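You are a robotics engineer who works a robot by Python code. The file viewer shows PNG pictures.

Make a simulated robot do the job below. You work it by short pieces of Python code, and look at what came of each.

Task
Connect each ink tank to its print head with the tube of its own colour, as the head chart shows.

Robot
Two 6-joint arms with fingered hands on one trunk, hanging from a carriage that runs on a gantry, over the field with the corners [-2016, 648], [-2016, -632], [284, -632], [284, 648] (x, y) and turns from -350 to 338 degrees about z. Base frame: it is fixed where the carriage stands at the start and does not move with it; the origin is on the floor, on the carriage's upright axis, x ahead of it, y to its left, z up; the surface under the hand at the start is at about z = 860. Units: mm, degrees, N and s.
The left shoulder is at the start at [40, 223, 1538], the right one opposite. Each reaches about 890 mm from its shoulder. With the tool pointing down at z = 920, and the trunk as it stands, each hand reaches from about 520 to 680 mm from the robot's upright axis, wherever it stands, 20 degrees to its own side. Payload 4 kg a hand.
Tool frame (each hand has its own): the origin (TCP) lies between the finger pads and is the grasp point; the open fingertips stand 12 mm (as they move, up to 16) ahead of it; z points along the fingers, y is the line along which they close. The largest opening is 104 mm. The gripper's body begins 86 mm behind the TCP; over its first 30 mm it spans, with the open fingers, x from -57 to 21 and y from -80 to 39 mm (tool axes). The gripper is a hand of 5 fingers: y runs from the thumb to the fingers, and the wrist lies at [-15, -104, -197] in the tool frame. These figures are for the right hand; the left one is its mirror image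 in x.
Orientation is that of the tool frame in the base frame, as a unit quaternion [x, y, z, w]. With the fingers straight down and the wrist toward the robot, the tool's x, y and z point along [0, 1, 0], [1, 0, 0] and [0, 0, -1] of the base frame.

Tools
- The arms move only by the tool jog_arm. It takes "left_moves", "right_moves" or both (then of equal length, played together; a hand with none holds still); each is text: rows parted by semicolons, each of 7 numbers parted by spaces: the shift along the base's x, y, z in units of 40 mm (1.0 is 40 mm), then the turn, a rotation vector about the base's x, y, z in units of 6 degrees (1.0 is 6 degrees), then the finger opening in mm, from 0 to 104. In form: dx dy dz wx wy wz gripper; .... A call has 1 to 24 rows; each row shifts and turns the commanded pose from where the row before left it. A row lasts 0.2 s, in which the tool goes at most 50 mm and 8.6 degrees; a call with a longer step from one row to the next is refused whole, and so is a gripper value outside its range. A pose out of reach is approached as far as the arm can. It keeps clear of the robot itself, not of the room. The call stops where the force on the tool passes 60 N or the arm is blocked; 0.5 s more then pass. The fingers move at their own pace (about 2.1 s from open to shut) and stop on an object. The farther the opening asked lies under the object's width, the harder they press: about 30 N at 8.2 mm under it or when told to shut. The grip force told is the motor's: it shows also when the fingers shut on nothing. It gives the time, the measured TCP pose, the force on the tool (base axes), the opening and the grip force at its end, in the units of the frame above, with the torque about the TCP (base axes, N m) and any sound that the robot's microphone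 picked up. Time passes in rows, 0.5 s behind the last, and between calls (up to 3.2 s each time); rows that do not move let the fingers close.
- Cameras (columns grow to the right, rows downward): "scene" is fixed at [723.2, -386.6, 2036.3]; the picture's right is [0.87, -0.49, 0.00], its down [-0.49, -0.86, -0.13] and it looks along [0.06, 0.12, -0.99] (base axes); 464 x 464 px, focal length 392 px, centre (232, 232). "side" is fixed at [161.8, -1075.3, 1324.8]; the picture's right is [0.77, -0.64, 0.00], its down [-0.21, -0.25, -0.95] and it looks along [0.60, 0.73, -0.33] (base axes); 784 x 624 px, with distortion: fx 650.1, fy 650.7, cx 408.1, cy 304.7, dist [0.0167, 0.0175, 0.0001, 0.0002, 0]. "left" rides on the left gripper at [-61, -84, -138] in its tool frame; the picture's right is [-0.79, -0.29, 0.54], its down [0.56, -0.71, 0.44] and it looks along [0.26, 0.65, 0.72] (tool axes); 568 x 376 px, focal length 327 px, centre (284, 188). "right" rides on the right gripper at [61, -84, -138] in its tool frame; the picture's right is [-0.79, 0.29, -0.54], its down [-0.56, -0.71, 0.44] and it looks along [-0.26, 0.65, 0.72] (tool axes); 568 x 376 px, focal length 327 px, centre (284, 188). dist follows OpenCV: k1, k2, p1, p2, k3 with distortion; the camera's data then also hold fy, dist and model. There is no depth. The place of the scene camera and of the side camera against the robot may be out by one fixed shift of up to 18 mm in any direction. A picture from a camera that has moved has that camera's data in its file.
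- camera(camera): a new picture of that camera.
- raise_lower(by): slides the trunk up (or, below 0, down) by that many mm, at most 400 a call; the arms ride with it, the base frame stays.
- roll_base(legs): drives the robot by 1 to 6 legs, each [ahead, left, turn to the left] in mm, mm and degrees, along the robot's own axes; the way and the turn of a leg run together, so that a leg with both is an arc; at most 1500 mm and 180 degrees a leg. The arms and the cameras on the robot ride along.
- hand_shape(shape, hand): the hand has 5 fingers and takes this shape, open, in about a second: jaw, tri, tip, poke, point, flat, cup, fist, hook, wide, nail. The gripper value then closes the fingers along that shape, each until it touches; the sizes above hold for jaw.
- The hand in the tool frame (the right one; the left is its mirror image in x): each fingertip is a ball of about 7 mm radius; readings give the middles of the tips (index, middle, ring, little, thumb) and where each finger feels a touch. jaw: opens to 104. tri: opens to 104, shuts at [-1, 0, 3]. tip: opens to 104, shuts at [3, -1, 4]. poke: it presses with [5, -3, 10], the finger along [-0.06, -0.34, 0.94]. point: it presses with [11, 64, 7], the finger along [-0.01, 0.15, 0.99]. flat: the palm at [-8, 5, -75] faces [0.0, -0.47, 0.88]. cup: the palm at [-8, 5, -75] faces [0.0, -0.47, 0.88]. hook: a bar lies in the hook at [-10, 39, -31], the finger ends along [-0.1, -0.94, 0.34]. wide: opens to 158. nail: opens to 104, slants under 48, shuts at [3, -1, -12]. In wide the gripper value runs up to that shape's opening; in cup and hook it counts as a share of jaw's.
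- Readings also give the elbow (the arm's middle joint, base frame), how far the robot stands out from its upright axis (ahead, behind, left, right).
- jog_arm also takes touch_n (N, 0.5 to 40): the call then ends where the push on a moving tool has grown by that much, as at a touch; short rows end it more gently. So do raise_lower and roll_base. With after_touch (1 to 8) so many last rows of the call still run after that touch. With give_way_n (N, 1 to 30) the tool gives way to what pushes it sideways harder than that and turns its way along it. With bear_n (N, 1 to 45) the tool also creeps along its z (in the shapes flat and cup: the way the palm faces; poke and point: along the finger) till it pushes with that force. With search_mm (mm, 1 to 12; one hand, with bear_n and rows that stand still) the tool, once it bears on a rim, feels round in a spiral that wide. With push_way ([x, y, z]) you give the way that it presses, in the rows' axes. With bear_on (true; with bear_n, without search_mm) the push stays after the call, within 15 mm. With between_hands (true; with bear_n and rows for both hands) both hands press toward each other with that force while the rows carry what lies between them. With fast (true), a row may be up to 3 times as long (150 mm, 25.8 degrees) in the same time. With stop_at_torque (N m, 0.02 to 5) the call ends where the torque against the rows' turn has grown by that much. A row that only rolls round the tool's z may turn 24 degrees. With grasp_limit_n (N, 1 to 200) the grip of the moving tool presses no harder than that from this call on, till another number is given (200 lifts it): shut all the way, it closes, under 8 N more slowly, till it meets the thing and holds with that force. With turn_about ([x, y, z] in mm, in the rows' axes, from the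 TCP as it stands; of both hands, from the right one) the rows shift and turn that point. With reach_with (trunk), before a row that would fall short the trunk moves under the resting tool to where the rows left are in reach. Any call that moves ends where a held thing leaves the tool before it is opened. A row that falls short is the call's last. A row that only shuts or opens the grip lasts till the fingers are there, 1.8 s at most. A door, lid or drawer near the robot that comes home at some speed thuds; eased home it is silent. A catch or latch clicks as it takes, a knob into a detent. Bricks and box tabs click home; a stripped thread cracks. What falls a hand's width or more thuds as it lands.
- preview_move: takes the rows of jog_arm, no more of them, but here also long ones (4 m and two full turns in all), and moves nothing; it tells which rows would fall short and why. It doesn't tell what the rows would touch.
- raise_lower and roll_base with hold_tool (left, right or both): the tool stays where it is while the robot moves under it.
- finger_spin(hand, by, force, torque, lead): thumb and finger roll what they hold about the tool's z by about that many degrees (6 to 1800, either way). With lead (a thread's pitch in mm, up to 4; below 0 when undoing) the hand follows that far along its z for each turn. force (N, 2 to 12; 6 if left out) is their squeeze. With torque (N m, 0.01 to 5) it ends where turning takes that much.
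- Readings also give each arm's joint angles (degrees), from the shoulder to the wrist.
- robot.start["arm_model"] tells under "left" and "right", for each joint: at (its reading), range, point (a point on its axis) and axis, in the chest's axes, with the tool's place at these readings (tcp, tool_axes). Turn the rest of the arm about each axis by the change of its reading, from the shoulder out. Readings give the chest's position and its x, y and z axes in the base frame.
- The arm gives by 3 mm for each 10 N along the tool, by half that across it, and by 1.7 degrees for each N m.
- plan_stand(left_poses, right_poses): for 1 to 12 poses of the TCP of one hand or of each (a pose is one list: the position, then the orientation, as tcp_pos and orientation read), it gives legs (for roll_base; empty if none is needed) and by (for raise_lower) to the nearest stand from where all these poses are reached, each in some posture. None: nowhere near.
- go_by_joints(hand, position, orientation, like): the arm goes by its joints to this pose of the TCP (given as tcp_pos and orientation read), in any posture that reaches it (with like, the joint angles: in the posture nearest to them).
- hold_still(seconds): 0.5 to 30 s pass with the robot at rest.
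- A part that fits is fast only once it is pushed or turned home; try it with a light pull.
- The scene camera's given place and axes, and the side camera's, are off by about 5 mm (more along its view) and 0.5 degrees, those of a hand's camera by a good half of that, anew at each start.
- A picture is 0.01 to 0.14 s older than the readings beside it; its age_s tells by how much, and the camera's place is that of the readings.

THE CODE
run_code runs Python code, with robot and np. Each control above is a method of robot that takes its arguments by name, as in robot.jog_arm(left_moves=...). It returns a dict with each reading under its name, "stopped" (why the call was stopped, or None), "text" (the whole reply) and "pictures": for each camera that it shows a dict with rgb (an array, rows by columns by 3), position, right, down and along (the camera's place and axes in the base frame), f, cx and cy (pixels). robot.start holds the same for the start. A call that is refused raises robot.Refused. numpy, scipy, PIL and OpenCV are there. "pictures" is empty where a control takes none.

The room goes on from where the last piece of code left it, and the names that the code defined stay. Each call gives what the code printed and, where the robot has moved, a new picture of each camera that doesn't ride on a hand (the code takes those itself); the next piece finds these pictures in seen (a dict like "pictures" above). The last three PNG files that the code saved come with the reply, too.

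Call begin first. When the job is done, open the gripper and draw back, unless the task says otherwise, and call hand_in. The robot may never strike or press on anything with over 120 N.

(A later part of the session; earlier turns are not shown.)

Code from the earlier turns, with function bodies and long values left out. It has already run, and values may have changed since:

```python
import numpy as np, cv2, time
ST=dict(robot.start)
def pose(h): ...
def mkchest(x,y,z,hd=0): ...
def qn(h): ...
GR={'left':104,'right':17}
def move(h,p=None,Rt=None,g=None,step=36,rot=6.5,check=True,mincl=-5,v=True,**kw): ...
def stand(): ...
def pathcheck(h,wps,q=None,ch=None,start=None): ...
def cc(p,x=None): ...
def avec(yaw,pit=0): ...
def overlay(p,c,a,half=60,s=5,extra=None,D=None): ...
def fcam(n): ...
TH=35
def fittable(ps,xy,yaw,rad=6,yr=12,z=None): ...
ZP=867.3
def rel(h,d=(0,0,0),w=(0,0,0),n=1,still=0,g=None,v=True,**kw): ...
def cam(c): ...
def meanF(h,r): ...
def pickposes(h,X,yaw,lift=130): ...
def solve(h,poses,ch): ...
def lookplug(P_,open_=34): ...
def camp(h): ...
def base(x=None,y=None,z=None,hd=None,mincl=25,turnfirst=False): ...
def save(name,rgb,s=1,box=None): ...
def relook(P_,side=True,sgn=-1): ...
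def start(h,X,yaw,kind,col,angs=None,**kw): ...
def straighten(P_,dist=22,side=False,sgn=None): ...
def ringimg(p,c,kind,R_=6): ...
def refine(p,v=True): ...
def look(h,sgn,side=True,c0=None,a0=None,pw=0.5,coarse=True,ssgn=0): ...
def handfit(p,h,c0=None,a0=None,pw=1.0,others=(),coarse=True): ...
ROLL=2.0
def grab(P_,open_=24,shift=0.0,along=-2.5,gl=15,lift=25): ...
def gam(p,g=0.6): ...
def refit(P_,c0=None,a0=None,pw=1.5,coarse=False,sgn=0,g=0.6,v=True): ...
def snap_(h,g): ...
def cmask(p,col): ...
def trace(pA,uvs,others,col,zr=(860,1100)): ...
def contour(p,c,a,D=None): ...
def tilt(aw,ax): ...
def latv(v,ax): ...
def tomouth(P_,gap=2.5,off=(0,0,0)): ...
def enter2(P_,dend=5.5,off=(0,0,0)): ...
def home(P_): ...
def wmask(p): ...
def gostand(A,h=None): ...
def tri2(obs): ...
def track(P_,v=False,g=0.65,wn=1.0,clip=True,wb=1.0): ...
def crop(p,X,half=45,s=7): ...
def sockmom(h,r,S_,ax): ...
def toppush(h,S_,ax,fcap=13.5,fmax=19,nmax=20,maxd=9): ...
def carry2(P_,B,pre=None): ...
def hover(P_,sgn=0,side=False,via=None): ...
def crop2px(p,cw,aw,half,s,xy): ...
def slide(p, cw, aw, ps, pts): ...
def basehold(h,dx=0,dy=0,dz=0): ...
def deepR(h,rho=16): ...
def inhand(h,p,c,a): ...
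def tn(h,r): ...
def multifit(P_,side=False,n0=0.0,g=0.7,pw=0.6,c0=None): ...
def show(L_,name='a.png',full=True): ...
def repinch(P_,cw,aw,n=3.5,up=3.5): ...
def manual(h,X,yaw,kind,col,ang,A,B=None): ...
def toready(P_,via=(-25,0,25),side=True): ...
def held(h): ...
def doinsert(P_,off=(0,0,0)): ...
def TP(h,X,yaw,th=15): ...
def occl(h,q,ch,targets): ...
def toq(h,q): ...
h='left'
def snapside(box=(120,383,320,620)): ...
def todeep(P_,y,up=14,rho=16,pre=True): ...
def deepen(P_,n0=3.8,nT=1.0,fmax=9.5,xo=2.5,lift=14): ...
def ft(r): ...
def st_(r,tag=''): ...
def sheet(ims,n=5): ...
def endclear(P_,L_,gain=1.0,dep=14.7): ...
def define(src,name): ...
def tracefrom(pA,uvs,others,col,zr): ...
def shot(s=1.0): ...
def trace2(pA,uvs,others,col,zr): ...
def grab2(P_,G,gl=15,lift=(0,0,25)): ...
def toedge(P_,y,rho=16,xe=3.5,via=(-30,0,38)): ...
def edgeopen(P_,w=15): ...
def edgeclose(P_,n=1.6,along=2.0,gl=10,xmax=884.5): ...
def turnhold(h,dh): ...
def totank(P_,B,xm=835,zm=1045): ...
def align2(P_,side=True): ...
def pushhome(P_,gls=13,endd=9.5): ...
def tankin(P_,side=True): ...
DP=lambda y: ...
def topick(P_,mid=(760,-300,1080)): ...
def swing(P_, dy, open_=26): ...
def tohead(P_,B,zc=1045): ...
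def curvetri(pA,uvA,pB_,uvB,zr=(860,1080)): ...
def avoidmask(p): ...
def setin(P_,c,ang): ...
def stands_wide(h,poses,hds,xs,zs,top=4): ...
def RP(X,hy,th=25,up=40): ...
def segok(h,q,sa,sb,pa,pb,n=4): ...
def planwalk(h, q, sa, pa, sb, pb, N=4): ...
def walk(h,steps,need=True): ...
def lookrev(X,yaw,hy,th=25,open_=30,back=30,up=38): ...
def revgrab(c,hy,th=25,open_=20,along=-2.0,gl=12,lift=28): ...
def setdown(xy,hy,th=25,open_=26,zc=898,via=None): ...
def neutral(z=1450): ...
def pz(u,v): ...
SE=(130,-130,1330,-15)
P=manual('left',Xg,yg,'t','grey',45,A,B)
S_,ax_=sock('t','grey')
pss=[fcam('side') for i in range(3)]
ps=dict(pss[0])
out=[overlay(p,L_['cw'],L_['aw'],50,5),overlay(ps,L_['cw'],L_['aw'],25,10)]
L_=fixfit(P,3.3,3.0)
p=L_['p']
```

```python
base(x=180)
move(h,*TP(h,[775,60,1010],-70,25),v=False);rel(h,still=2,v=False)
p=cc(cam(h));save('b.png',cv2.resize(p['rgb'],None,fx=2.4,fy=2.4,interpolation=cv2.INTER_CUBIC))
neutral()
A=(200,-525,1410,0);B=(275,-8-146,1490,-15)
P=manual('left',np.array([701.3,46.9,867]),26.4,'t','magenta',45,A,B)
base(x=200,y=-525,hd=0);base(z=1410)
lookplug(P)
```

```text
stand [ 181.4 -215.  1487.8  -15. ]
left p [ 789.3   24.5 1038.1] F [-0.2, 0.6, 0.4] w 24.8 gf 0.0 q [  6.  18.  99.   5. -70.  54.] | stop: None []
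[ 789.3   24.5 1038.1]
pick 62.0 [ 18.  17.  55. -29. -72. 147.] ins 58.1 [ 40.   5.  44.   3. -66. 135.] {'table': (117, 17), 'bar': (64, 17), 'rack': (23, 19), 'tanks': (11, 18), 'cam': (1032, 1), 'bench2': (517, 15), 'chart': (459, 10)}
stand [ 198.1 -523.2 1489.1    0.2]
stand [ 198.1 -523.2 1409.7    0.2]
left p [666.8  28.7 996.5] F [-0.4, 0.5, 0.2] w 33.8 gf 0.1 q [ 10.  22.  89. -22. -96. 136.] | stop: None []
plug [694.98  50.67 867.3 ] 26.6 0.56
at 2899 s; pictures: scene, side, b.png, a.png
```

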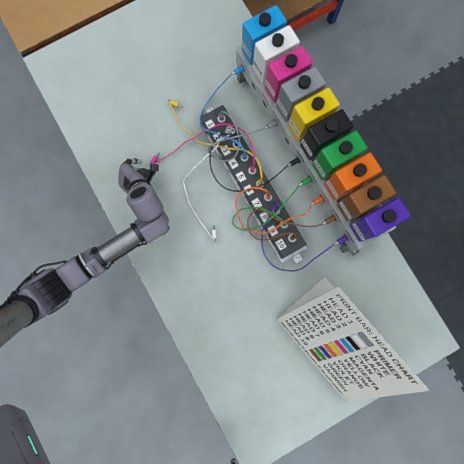

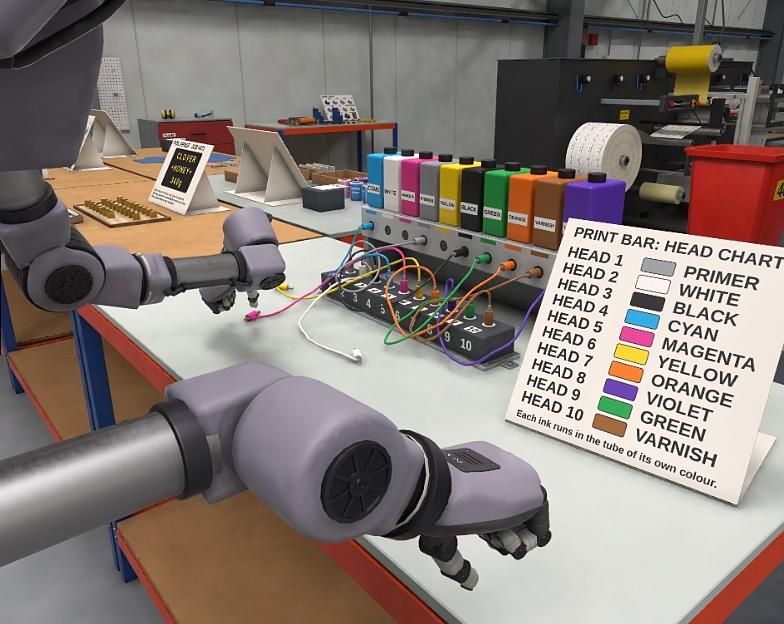

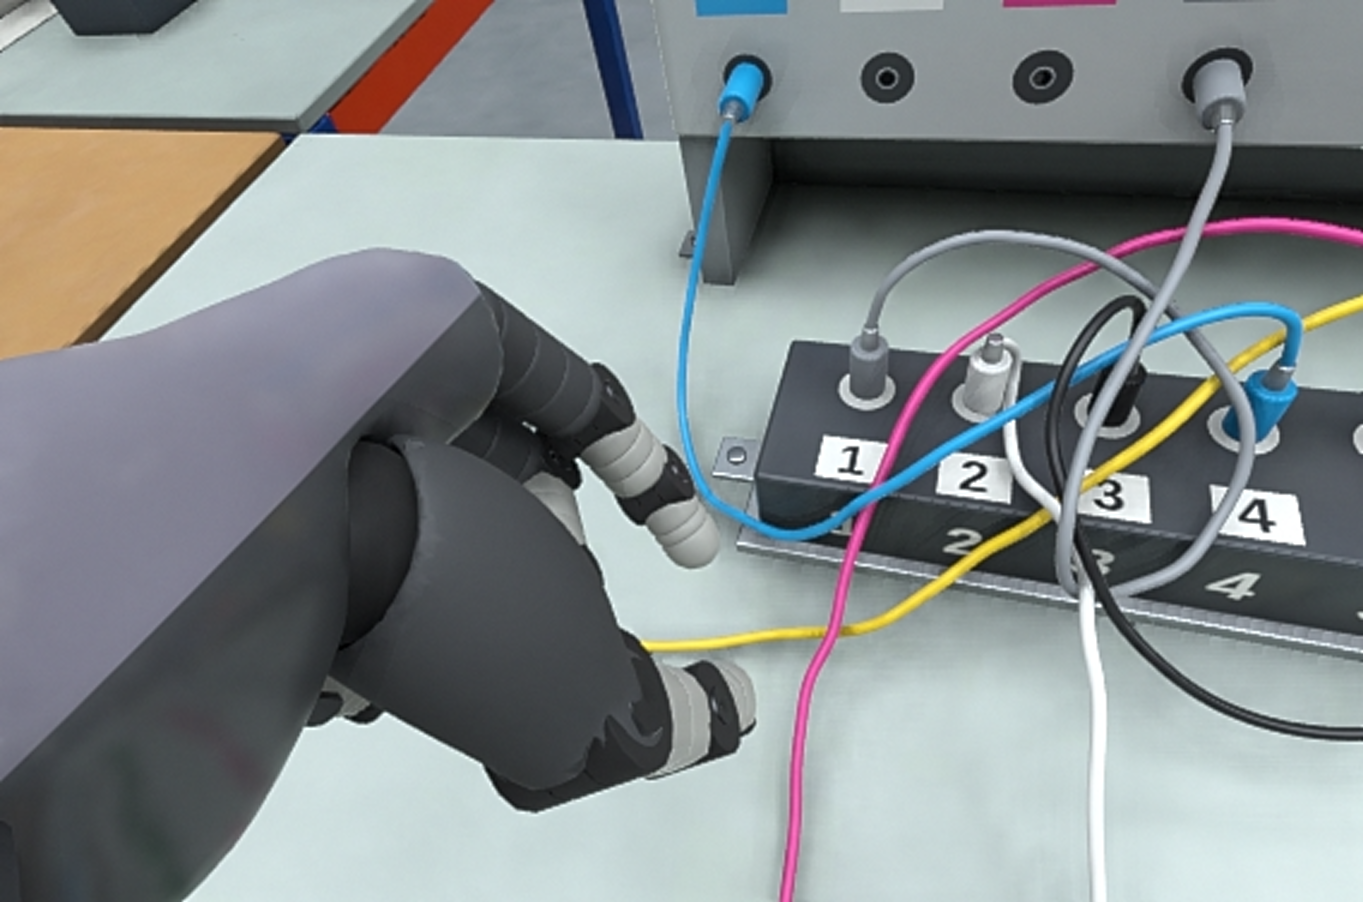

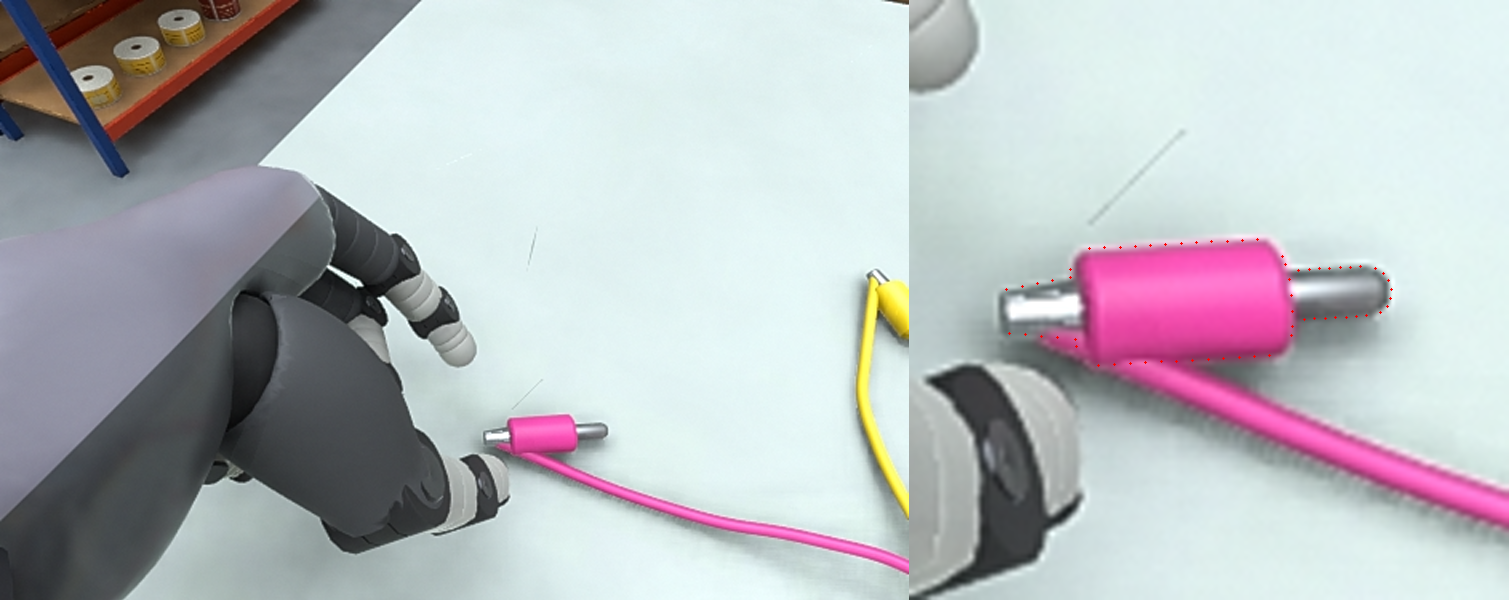

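```python
ok=grab(P,open_=26);print(ok,tn(h,ST),ft(ST))
p=cc(cam(h));save('a.png',cv2.resize(p['rgb'],None,fx=2,fy=2,interpolation=cv2.INTER_CUBIC))
```

```text
touch at [-0.72  1.04 -0.18] [0.51 0.45 1.79] [[-2.8, 20.6, 11.4], None, None, None, None]
left p [690.7  49.  872.9] F [0.89, -1.37, 5.01] w 5.6 gf 14.9 q [ 16.  17.  57. -28. -73. 147.] | stop: None ['left_touch: [[-5.3, 9.3, 4.2], -, -, -, [1.1, -6.4, 5.3]]']
left p [689.4  50.3 894.1] F [-0.57, -0.33, -0.02] w 3.1 gf 6.8 q [ 16.  18.  63. -26. -77. 145.] | stop: None ['left_touch: [[-3.5, 9.5, 5.7], -, -, -, [0.4, -3.8, 4.5]]']
[-6.9, 14.6, 4.6] [3.1, -9.5, 2.9] []
handfit c(a,b,n)=[-1.24 -5.98  3.83] ang(b,n)=[13.51 -1.35] tip=[25.67  0.55  3.18] s=0.309
False [2.9, 3.1] [ -0.2 -16.1   0.5  -3.6   9.7   2.8]
at 2911 s; pictures: scene, side, c.png, a.png
```

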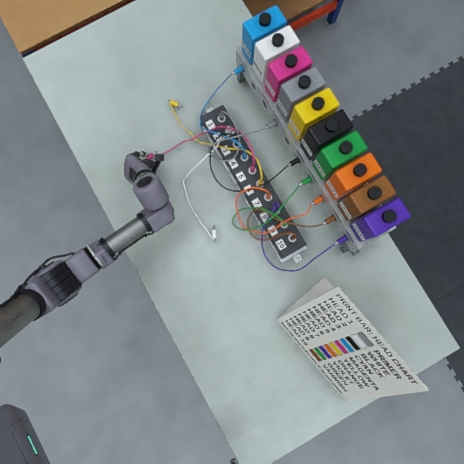

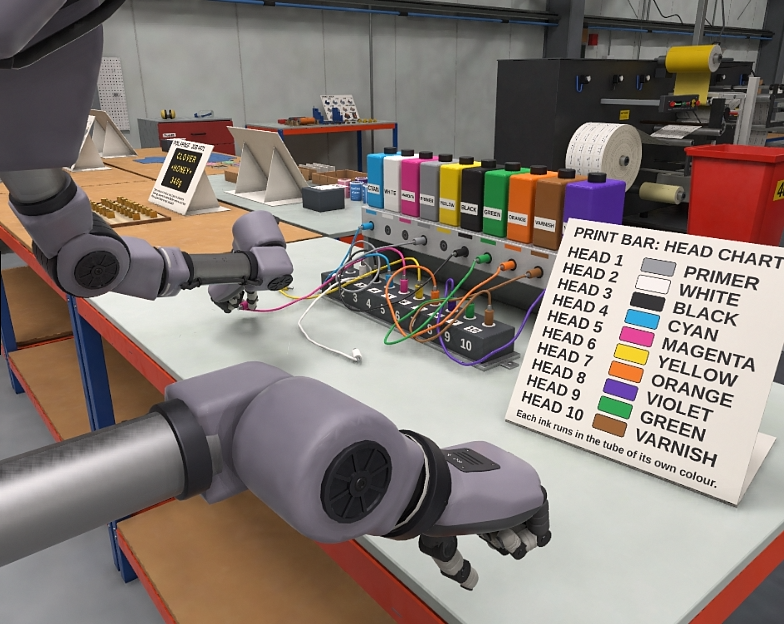

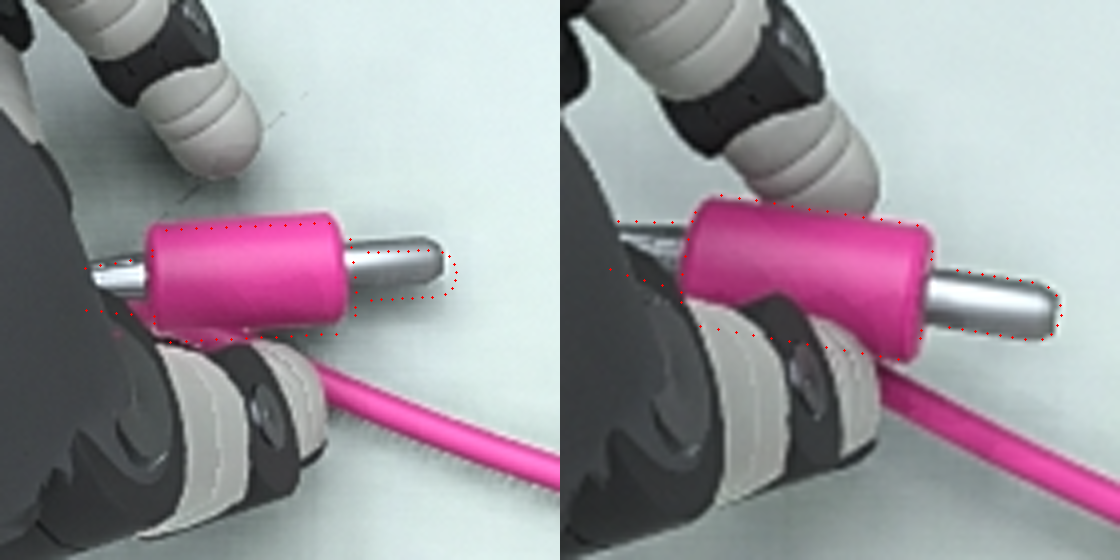

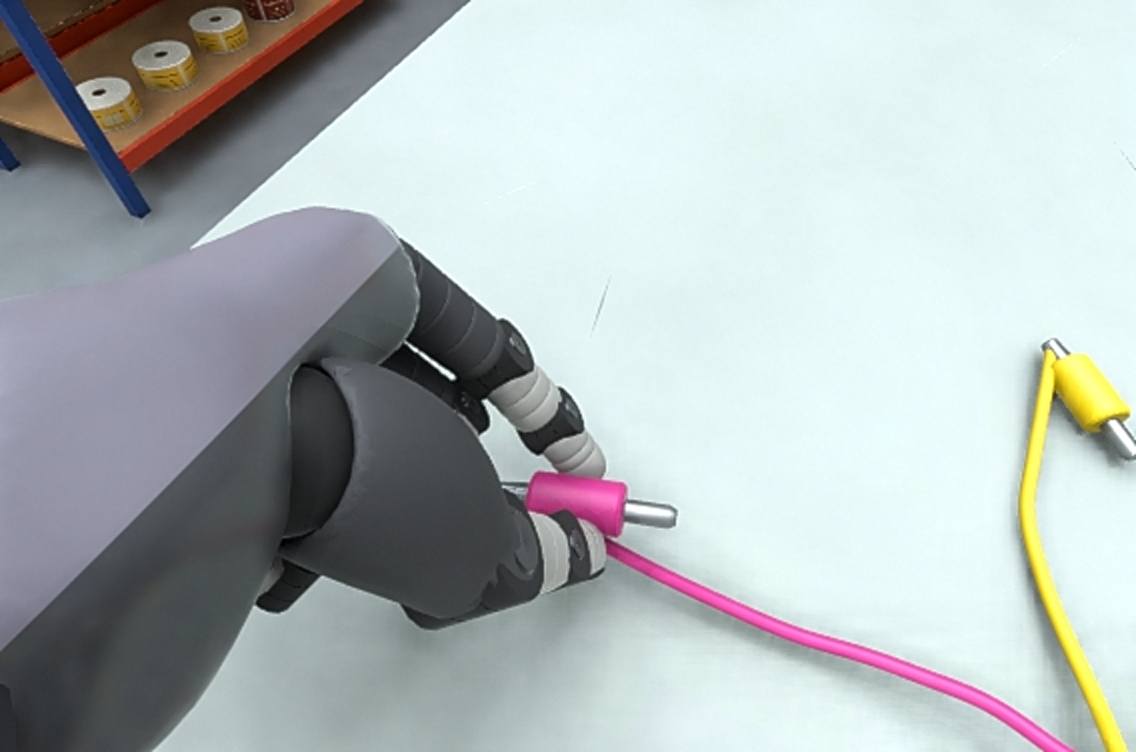

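```python
for xy,hy in [((715,45),-85),((730,55),-85),((730,55),-75)]:
    pp=[TP(h,np.r_[xy,895],hy,15),TP(h,np.r_[xy,870],hy,15)]
    c=pathcheck(h,pp);print(xy,hy,{k:(np.round(v,1) if k!='ok' else v) for k,v in c.items()})
    print('  repick at SE',solve(h,pickposes(h,np.r_[xy,867],hy-13),mkchest(*SE)))
```

```text
(715, 45) -85 {'ok': True, 'm': np.int64(32), 'cl': np.int64(32), 'sm': np.int64(52), 'j2': np.int64(19), 'q': array([ 14.,  38.,  60.,  53., -43.,  -2.])}
  repick at SE (65.0, [array([  0.87,  32.38, 103.99,  42.78, -60.38,  39.68]), array([  1.83,  23.35, 100.73,  35.97, -60.03,  35.83]), array([  5.77,  33.23, 117.  ,  40.48, -74.69,  50.2 ])])
(730, 55) -85 {'ok': True, 'm': np.int64(32), 'cl': np.int64(32), 'sm': np.int64(46), 'j2': np.int64(19), 'q': array([ 20.,  37.,  52.,  54., -43.,  -8.])}
  repick at SE (65.0, [array([  3.4 ,  33.1 , 100.45,  44.82, -60.18,  37.57]), array([  4.16,  24.58,  97.43,  38.09, -59.54,  34.33]), array([  7.8 ,  34.3 , 113.64,  42.35, -73.8 ,  48.61])])
(730, 55) -75 {'ok': True, 'm': np.int64(32), 'cl': np.int64(32), 'sm': np.int64(54), 'j2': np.int64(19), 'q': array([ 16.,  35.,  58.,  41., -40.,  12.])}
  repick at SE (65.0, [array([ -0.29,  30.3 , 104.9 ,  32.78, -59.33,  50.91]), array([  1.84,  21.05, 100.15,  26.31, -58.31,  46.35]), array([  6.26,  29.88, 116.62,  30.89, -75.82,  57.85])])
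at 2911 s; pictures: none, as the robot has not moved
```

```python
ims=[]
move(h,*TP(h,[700,50,896],-20,15),step=12,rot=5,v=False);shot();print(held(h),tn(h,ST))
move(h,*TP(h,[712,42,894],-82,15),step=12,rot=5,v=False);shot();print(held(h),tn(h,ST))
if held(h):
    P0,p=camp(h);rel(h,[0,0,876-P0[2]],n=4,still=2,v=False)
    for i in range(10):
        r=rel(h,(0,0,-1.0),still=3,v=False)
        if meanF(h,r)[2]>1.0: break
    shot();print(camp(h)[0],meanF(h,r))
save('a.png',np.hstack(ims))
```

```text
True [1.9, 2.9]
True [1.6, 2.8]
[710.86  42.67 870.97] [-0.6  -0.62  2.25]
at 2924 s; pictures: scene, side, a.png
```

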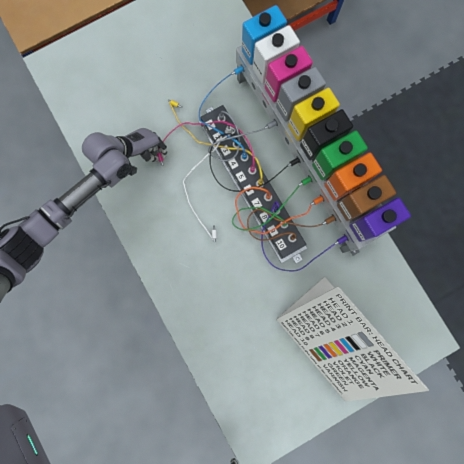

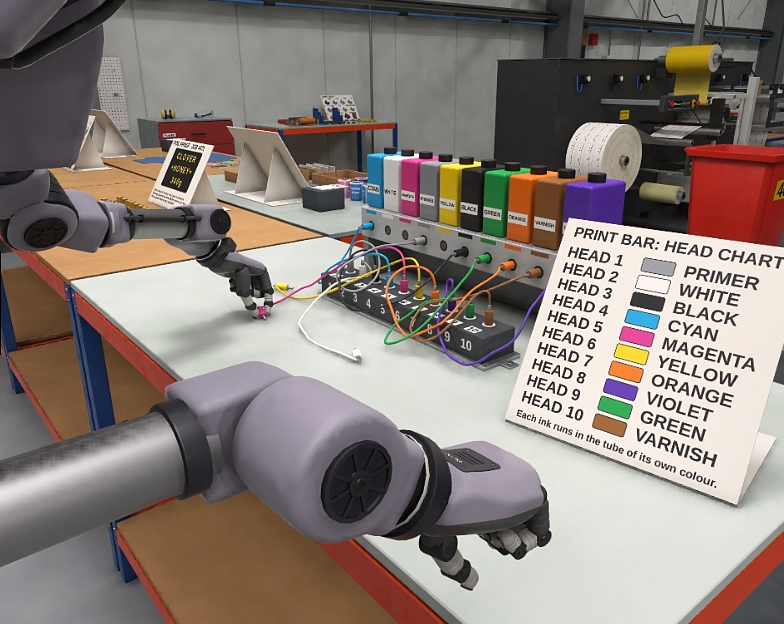

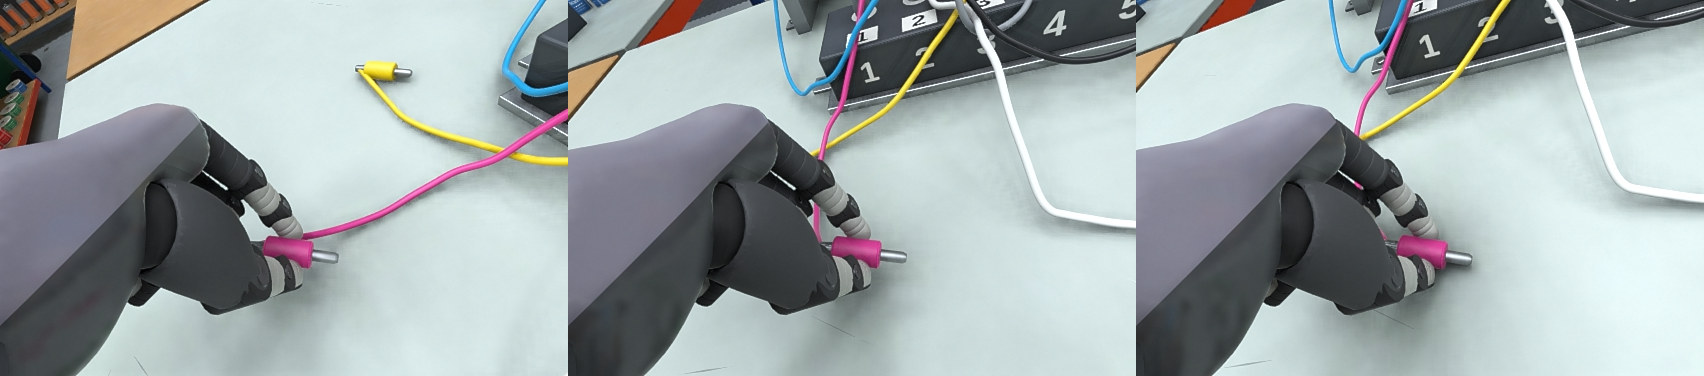

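```python
rel(h,(0,0,1),v=False);GR[h]=28;rel(h,still=1,v=False);rel(h,-avec(-82)*20+[0,0,45],n=5,still=2,v=False)
p=cc(cam(h));c,y,s=fittable([p],[711,42],-92,rad=8,yr=20);print(c,y,s)
save('b.png',overlay(p,c,avec(y),60,5))
move(h,*TP(h,[715,70,960],-85,15),v=False)
W_=planwalk(h,qn(h),stand(),pose(h),SE,TP(h,[715,80,960],-90,15));walk(h,W_,need=False)
P=manual('left',c,y,'t','magenta',45,tuple(stand()),B)
lookplug(P)
```

```text
[706.91  49.34 867.3 ] -37.358929165491624 0.5202204262855872
walk 53.5 [('A', array([715.,  84., 962.])), ('R', array([ 198., -523., 1410.,   -7.])), ('T', array([ 130., -130., 1330.,   -7.])), ('R', array([ 130., -130., 1330.,  -15.]))]
None stand [ 200.1 -524.9 1409.7   -7.5] [714.5  87.1 962.6]
None
None
stand [ 130.2 -126.1 1332.2   -7.7] [715.8  88.8 963.9]
None stand [ 128.5 -127.9 1332.3  -14.9] [714.5  86.5 963.5]
no False True
Traceback (most recent call last):
  File "code298", line 7, in <module>
    lookplug(P)
    ~~~~~~~~^^^
  File "code36", line 40, in lookplug
    h=P_['h'];PP=pickposes(h,P_['X'],P_['yaw']);GR[h]=open_
      ~~^^^^^
TypeError: 'NoneType' object is not subscriptable
at 2943 s; pictures: scene, side, b.png
```

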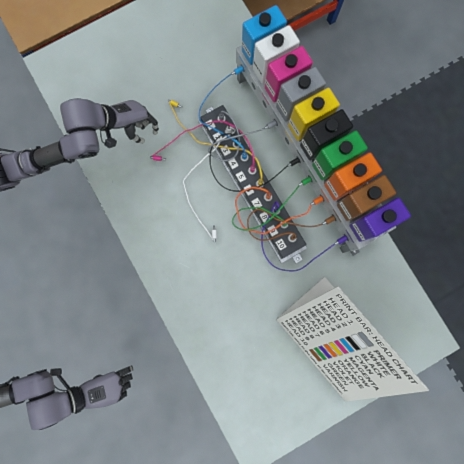

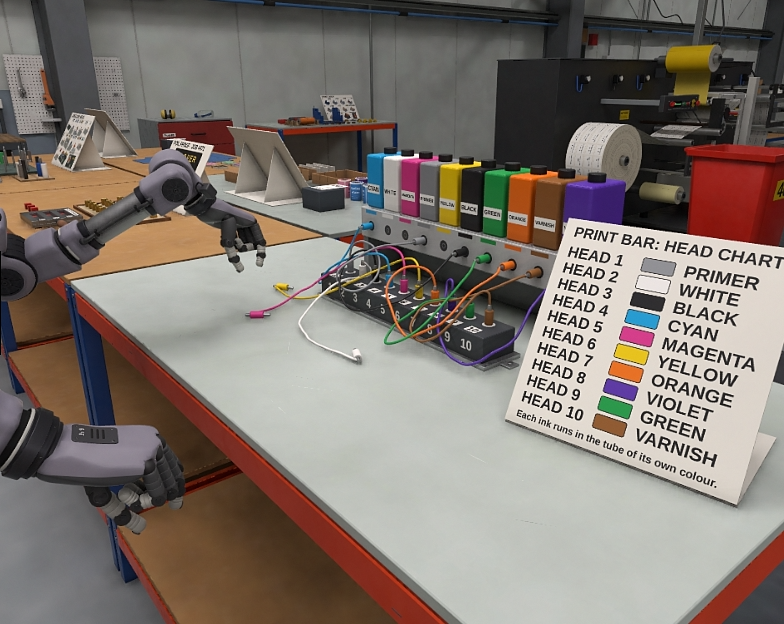

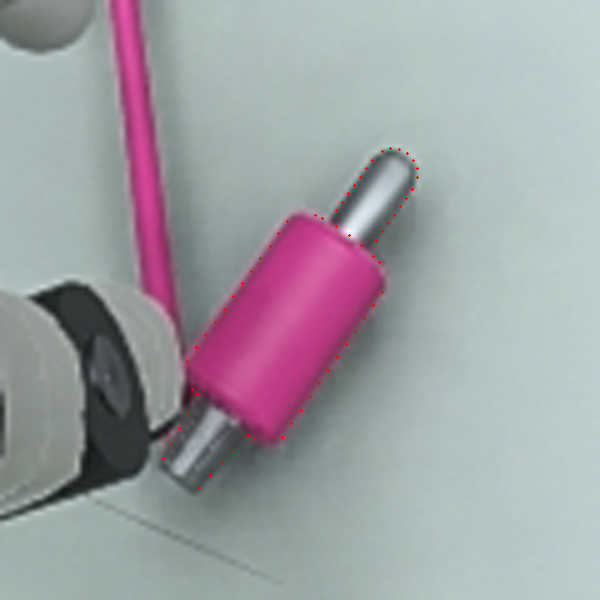

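```python
print(ST[h+'_fingertips'],ZP,ROLL,TH)
cm,ym=c.copy(),y
```

```text
[[-7.8, 21.2, 3.9], [10.1, -4.5, -46.9], [26.5, -8.5, -54.4], [41.2, -9.6, -62.0], [0.1, -22.3, 3.1]] 867.3 2.0 35
at 2943 s; pictures: none, as the robot has not moved
```

```python
define('''
def sweep(c,y,y1,fi,hy,open_=34,rad=41,off=19,zf=869.2,th=15):
    sg=1 if y1<y else -1;T=c-21*avec(y);GR[h]=open_;Rt=toolR(h,th,avec(hy),[0,0,-1])
    at=lambda a,z:np.r_[(T+rad*avec(a))[:2],z]
    rel(h,still=1,v=False);fo=np.array(ST[h+'_fingertips'][fi],float);tc=lambda X:X-Rt@fo
    angs=np.linspace(y+sg*off,y1+sg*14,max(2,int(abs(y1-y)/9)+1))
    ck=pathcheck(h,[(tc(at(angs[0],zf+50)),Rt)]+[(tc(at(a,zf)),Rt) for a in angs]);print(ck)
    if not ck['ok'] or ck['cl']<5: raise Exception('reach')
    travel(h,tc(at(angs[0],zf+50)),Rt);move(h,tc(at(angs[0],zf+12)),Rt,step=12,v=False);r=rel(h,still=2,v=False);F0=meanF(h,r)
    p=cc(cam(h));X=p['tp']+p['tR']@np.array(ST[h+'_fingertips'][fi]);ims=[p['rgb']]
    rel(h,at(angs[0],zf+3)-X,n=3,still=2,v=False)
    for i in range(7):
        r=rel(h,(0,0,-1),still=3,v=False)
        if (meanF(h,r)-F0)[2]>1.3: break
    p=cc(cam(h));X=p['tp']+p['tR']@np.array(ST[h+'_fingertips'][fi]);print('down',X,meanF(h,r),r.get(h+'_touch'));ims.append(p['rgb'])
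    rel(h,(0,0,1.5 if i<6 else 0.01),v=False)
    rows=[]
    for a,b in zip(angs[:-1],angs[1:]): rows+=[np.r_[(at(b,0)-at(a,0))/80,0,0,0,GR[h]]]*2
    r=jog(h,rows);print(r['stopped']);ims.append(cc(cam(h))['rgb'])
    rel(h,avec(y1+sg*90)*4,n=2,v=False);rel(h,[0,0,40],n=4,still=2,v=False)
    p=cc(cam(h));ims.append(p['rgb']);save('a.png',np.vstack([np.hstack(ims[:2]),np.hstack(ims[2:])]),1.3)
    c2,y2,s=fittable([p],T+21*avec(y1),y1,rad=9,yr=25);print('plug',c2,y2,s);return c2,y2
''','sweep')
c,y=sweep(cm,ym,-105,0,-85)
```

```text
{'ok': True, 'm': 21, 'cl': 31, 'sm': 86, 'j2': -2, 'q': array([ -3.,  -2., 109., -12., -68.,  39.])}
left p [703.8  52.4 920.6] F [-0.7, 0.0, 1.2] w 31.6 gf 0.1 q [  4.   6. 111.  -5. -77.  40.] | stop: None []
down [730.69  49.33 872.09] [-0.58 -0.41  3.15] [None, None, None, None, [6.2, -26.8, 10.2]]
None
plug [679.67  40.83 867.3 ] -90.23525822338553 0.3970270549549296
at 2954 s; pictures: scene, side, a.png
```

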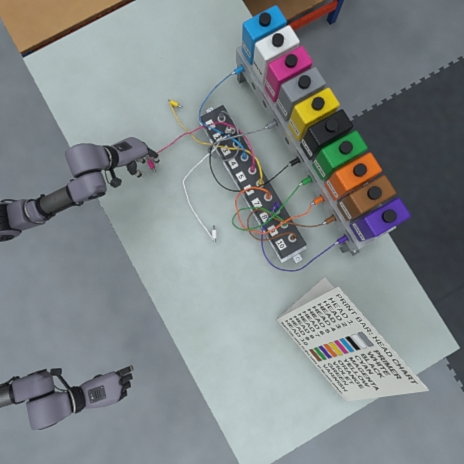

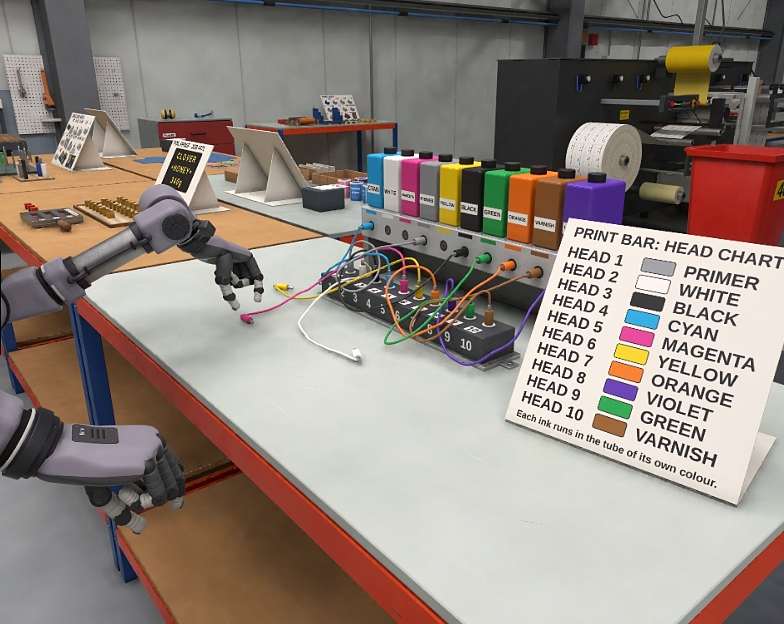

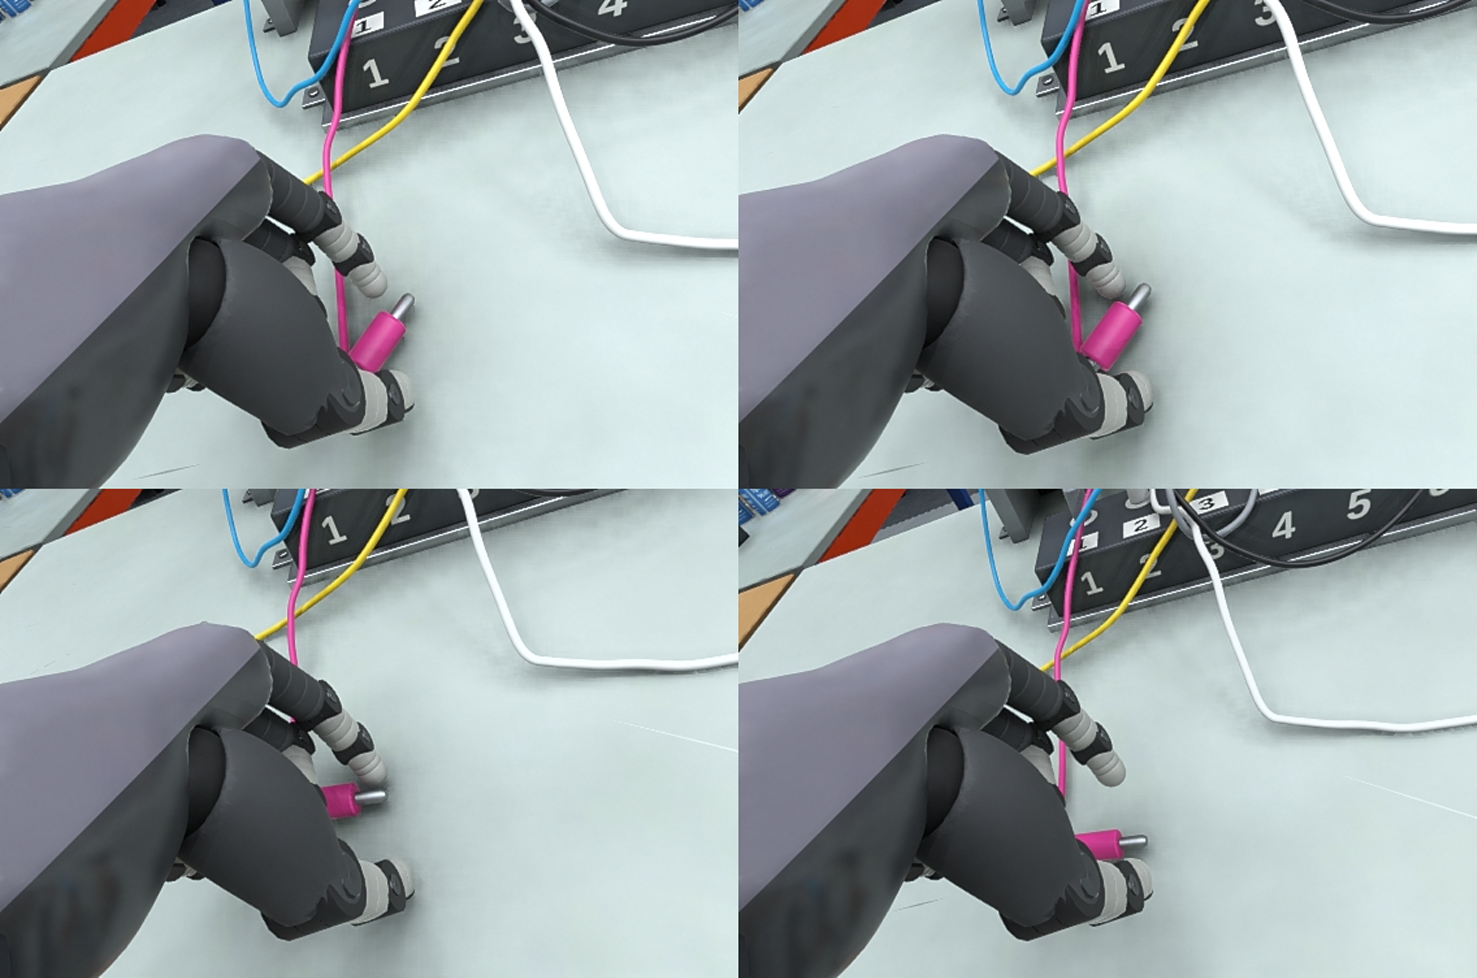

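```python
P=manual('left',c,y,'t','magenta',45,tuple(stand()),B)
if P:
    s=lookplug(P)
    if s>0.4: ok=grab(P);print(ok,tn(h,ST),ft(ST))
```

```text
pick 58.5 [ -5.  19. 108.  24. -59.  47.] ins 58.1 [ 40.   5.  44.   3. -66. 135.] {'table': (117, 17), 'bar': (64, 17), 'rack': (23, 19), 'tanks': (11, 18), 'cam': (1032, 1), 'bench2': (517, 15), 'chart': (459, 10)}
left p [682.2  81.7 994.1] F [0.1, -0.4, 0.6] w 34.3 gf 0.0 q [ -6.  41. 124.  36. -68.  65.] | stop: None []
plug [680.88  41.79 867.3 ] -90.3 0.56
touch at [-1.09 -1.34  1.07] [0.01 0.87 2.11] [[-3.8, 20.4, 12.0], None, None, None, [6.4, -21.9, 12.0]]
left p [679.3  48.3 871.1] F [-1.6, -1.04, 4.54] w 9.7 gf 15.4 q [ -6.  20. 109.  25. -58.  47.] | stop: None ['left_touch: [[-4.2, 5.5, 3.9], -, -, -, [1.1, -8.8, 6.2]]']
left p [680.9  47.6 893.8] F [-0.07, 0.05, 0.24] w 9.1 gf 6.6 q [ -6.  21. 112.  25. -62.  49.] | stop: None ['left_touch: [[-3.3, 6.1, 5.4], -, -, -, [-0.8, -7.0, 5.4]]']
[-5.8, 9.3, 4.1] [-1.3, -13.1, 2.7] []
handfit c(a,b,n)=[ 1.5  -2.27  3.95] ang(b,n)=[ 0.6 -0.1] tip=[29.2  -1.98  3.9 ] s=0.329
True [2.5, 2.9] [ -0.1 -10.7   0.3   0.6  12.2  -0.1]
at 2969 s; pictures: scene, side, a.png, c.png
```

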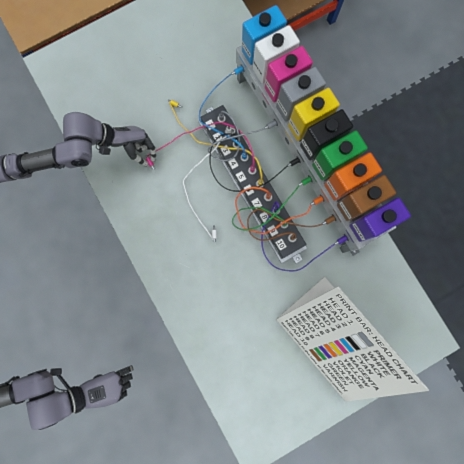

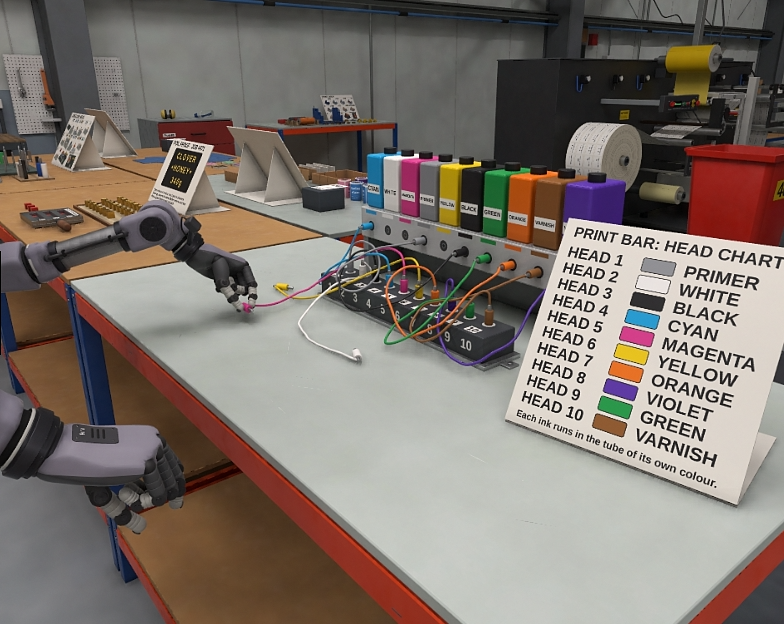

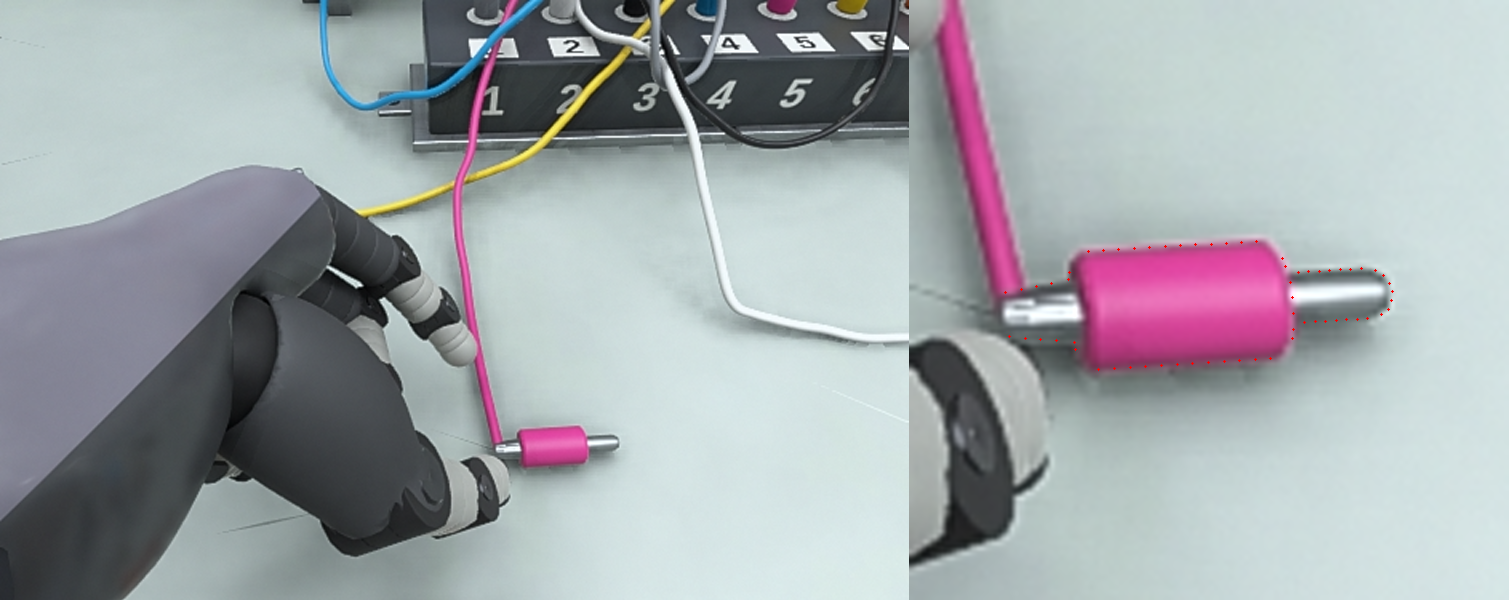

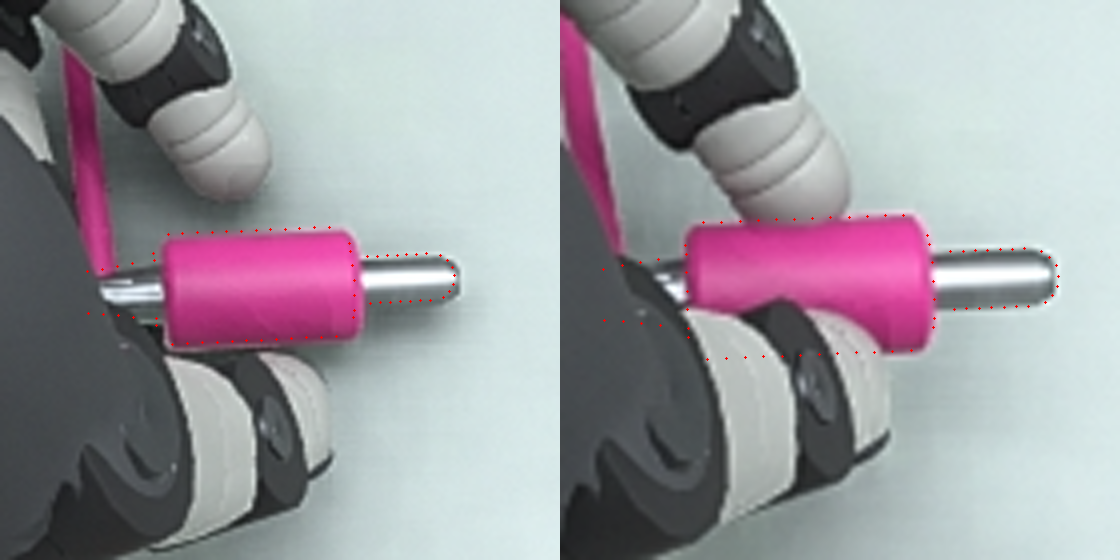

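```python
ims=[]
for X,yw,th in [([715,100,945],-85,30),([790,135,975],-80,35),([840,120,980],-80,35)]:
    move(h,*TP(h,X,yw,th),step=16,rot=5,v=False);shot(1.2);print(held(h),tn(h,ST),meanF(h,ST))
    if not held(h): break
save('a.png',np.hstack(ims))
```

```text
True [2.0, 2.3] [-0.3  1.1  0.9]
True [1.4, 3.0] [ 0.9  0.1 -0.1]
True [1.4, 2.5] [-0.3 -0.1 -0.5]
at 2974 s; pictures: scene, side, a.png
```

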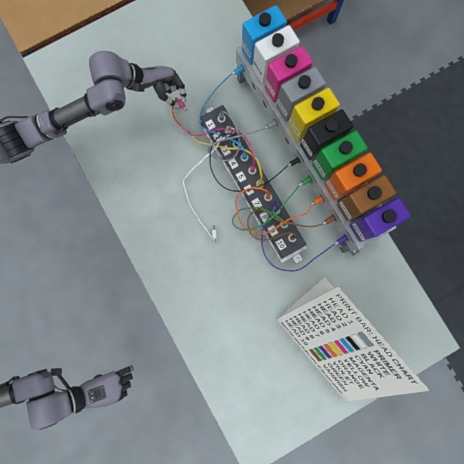

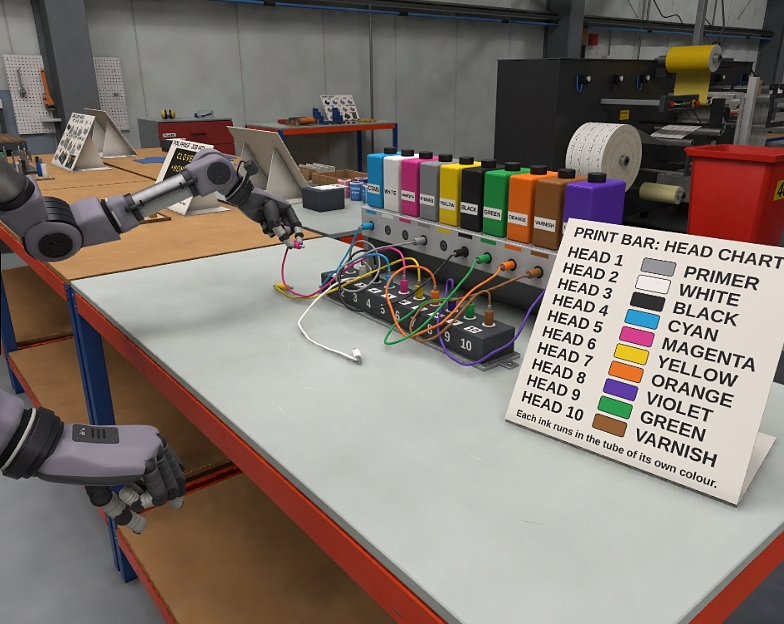

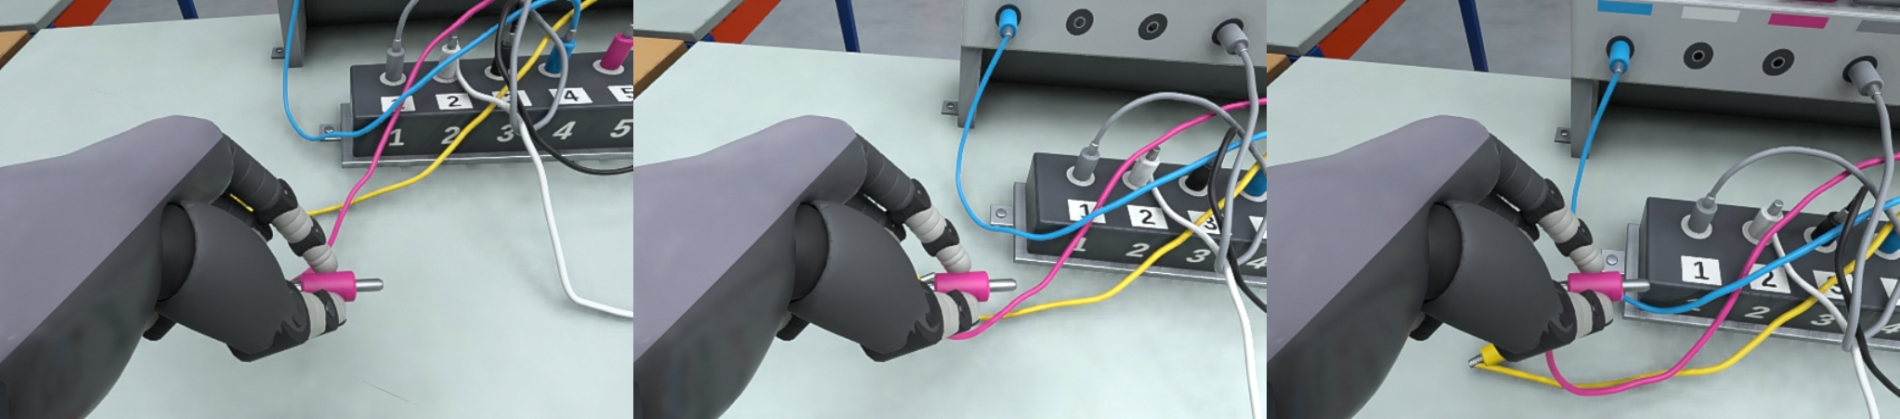

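```python
toedge(P,56,xe=3.0,via=(-15,25,35))
save('a.png',np.hstack([cv2.resize(q['rgb'],None,fx=1.4,fy=1.4,interpolation=cv2.INTER_CUBIC) for q in P['ims']]))
```

```text
left p [865.   88.2 961.1] F [0.4, -0.3, 0.6] w 9.2 gf 6.7 q [ 20.  24.  85.  33. -46.  33.] | stop: None ['left_touch: [[-4.6, 6.0, 5.0], -, -, -, [-0.2, -6.7, 5.2]]']
contact [882.09  57.76 925.18] n 2.6 [ 0.11 -0.39  2.04] [0.9, 2.1] 9.2
at 2984 s; pictures: scene, side, a.png
```

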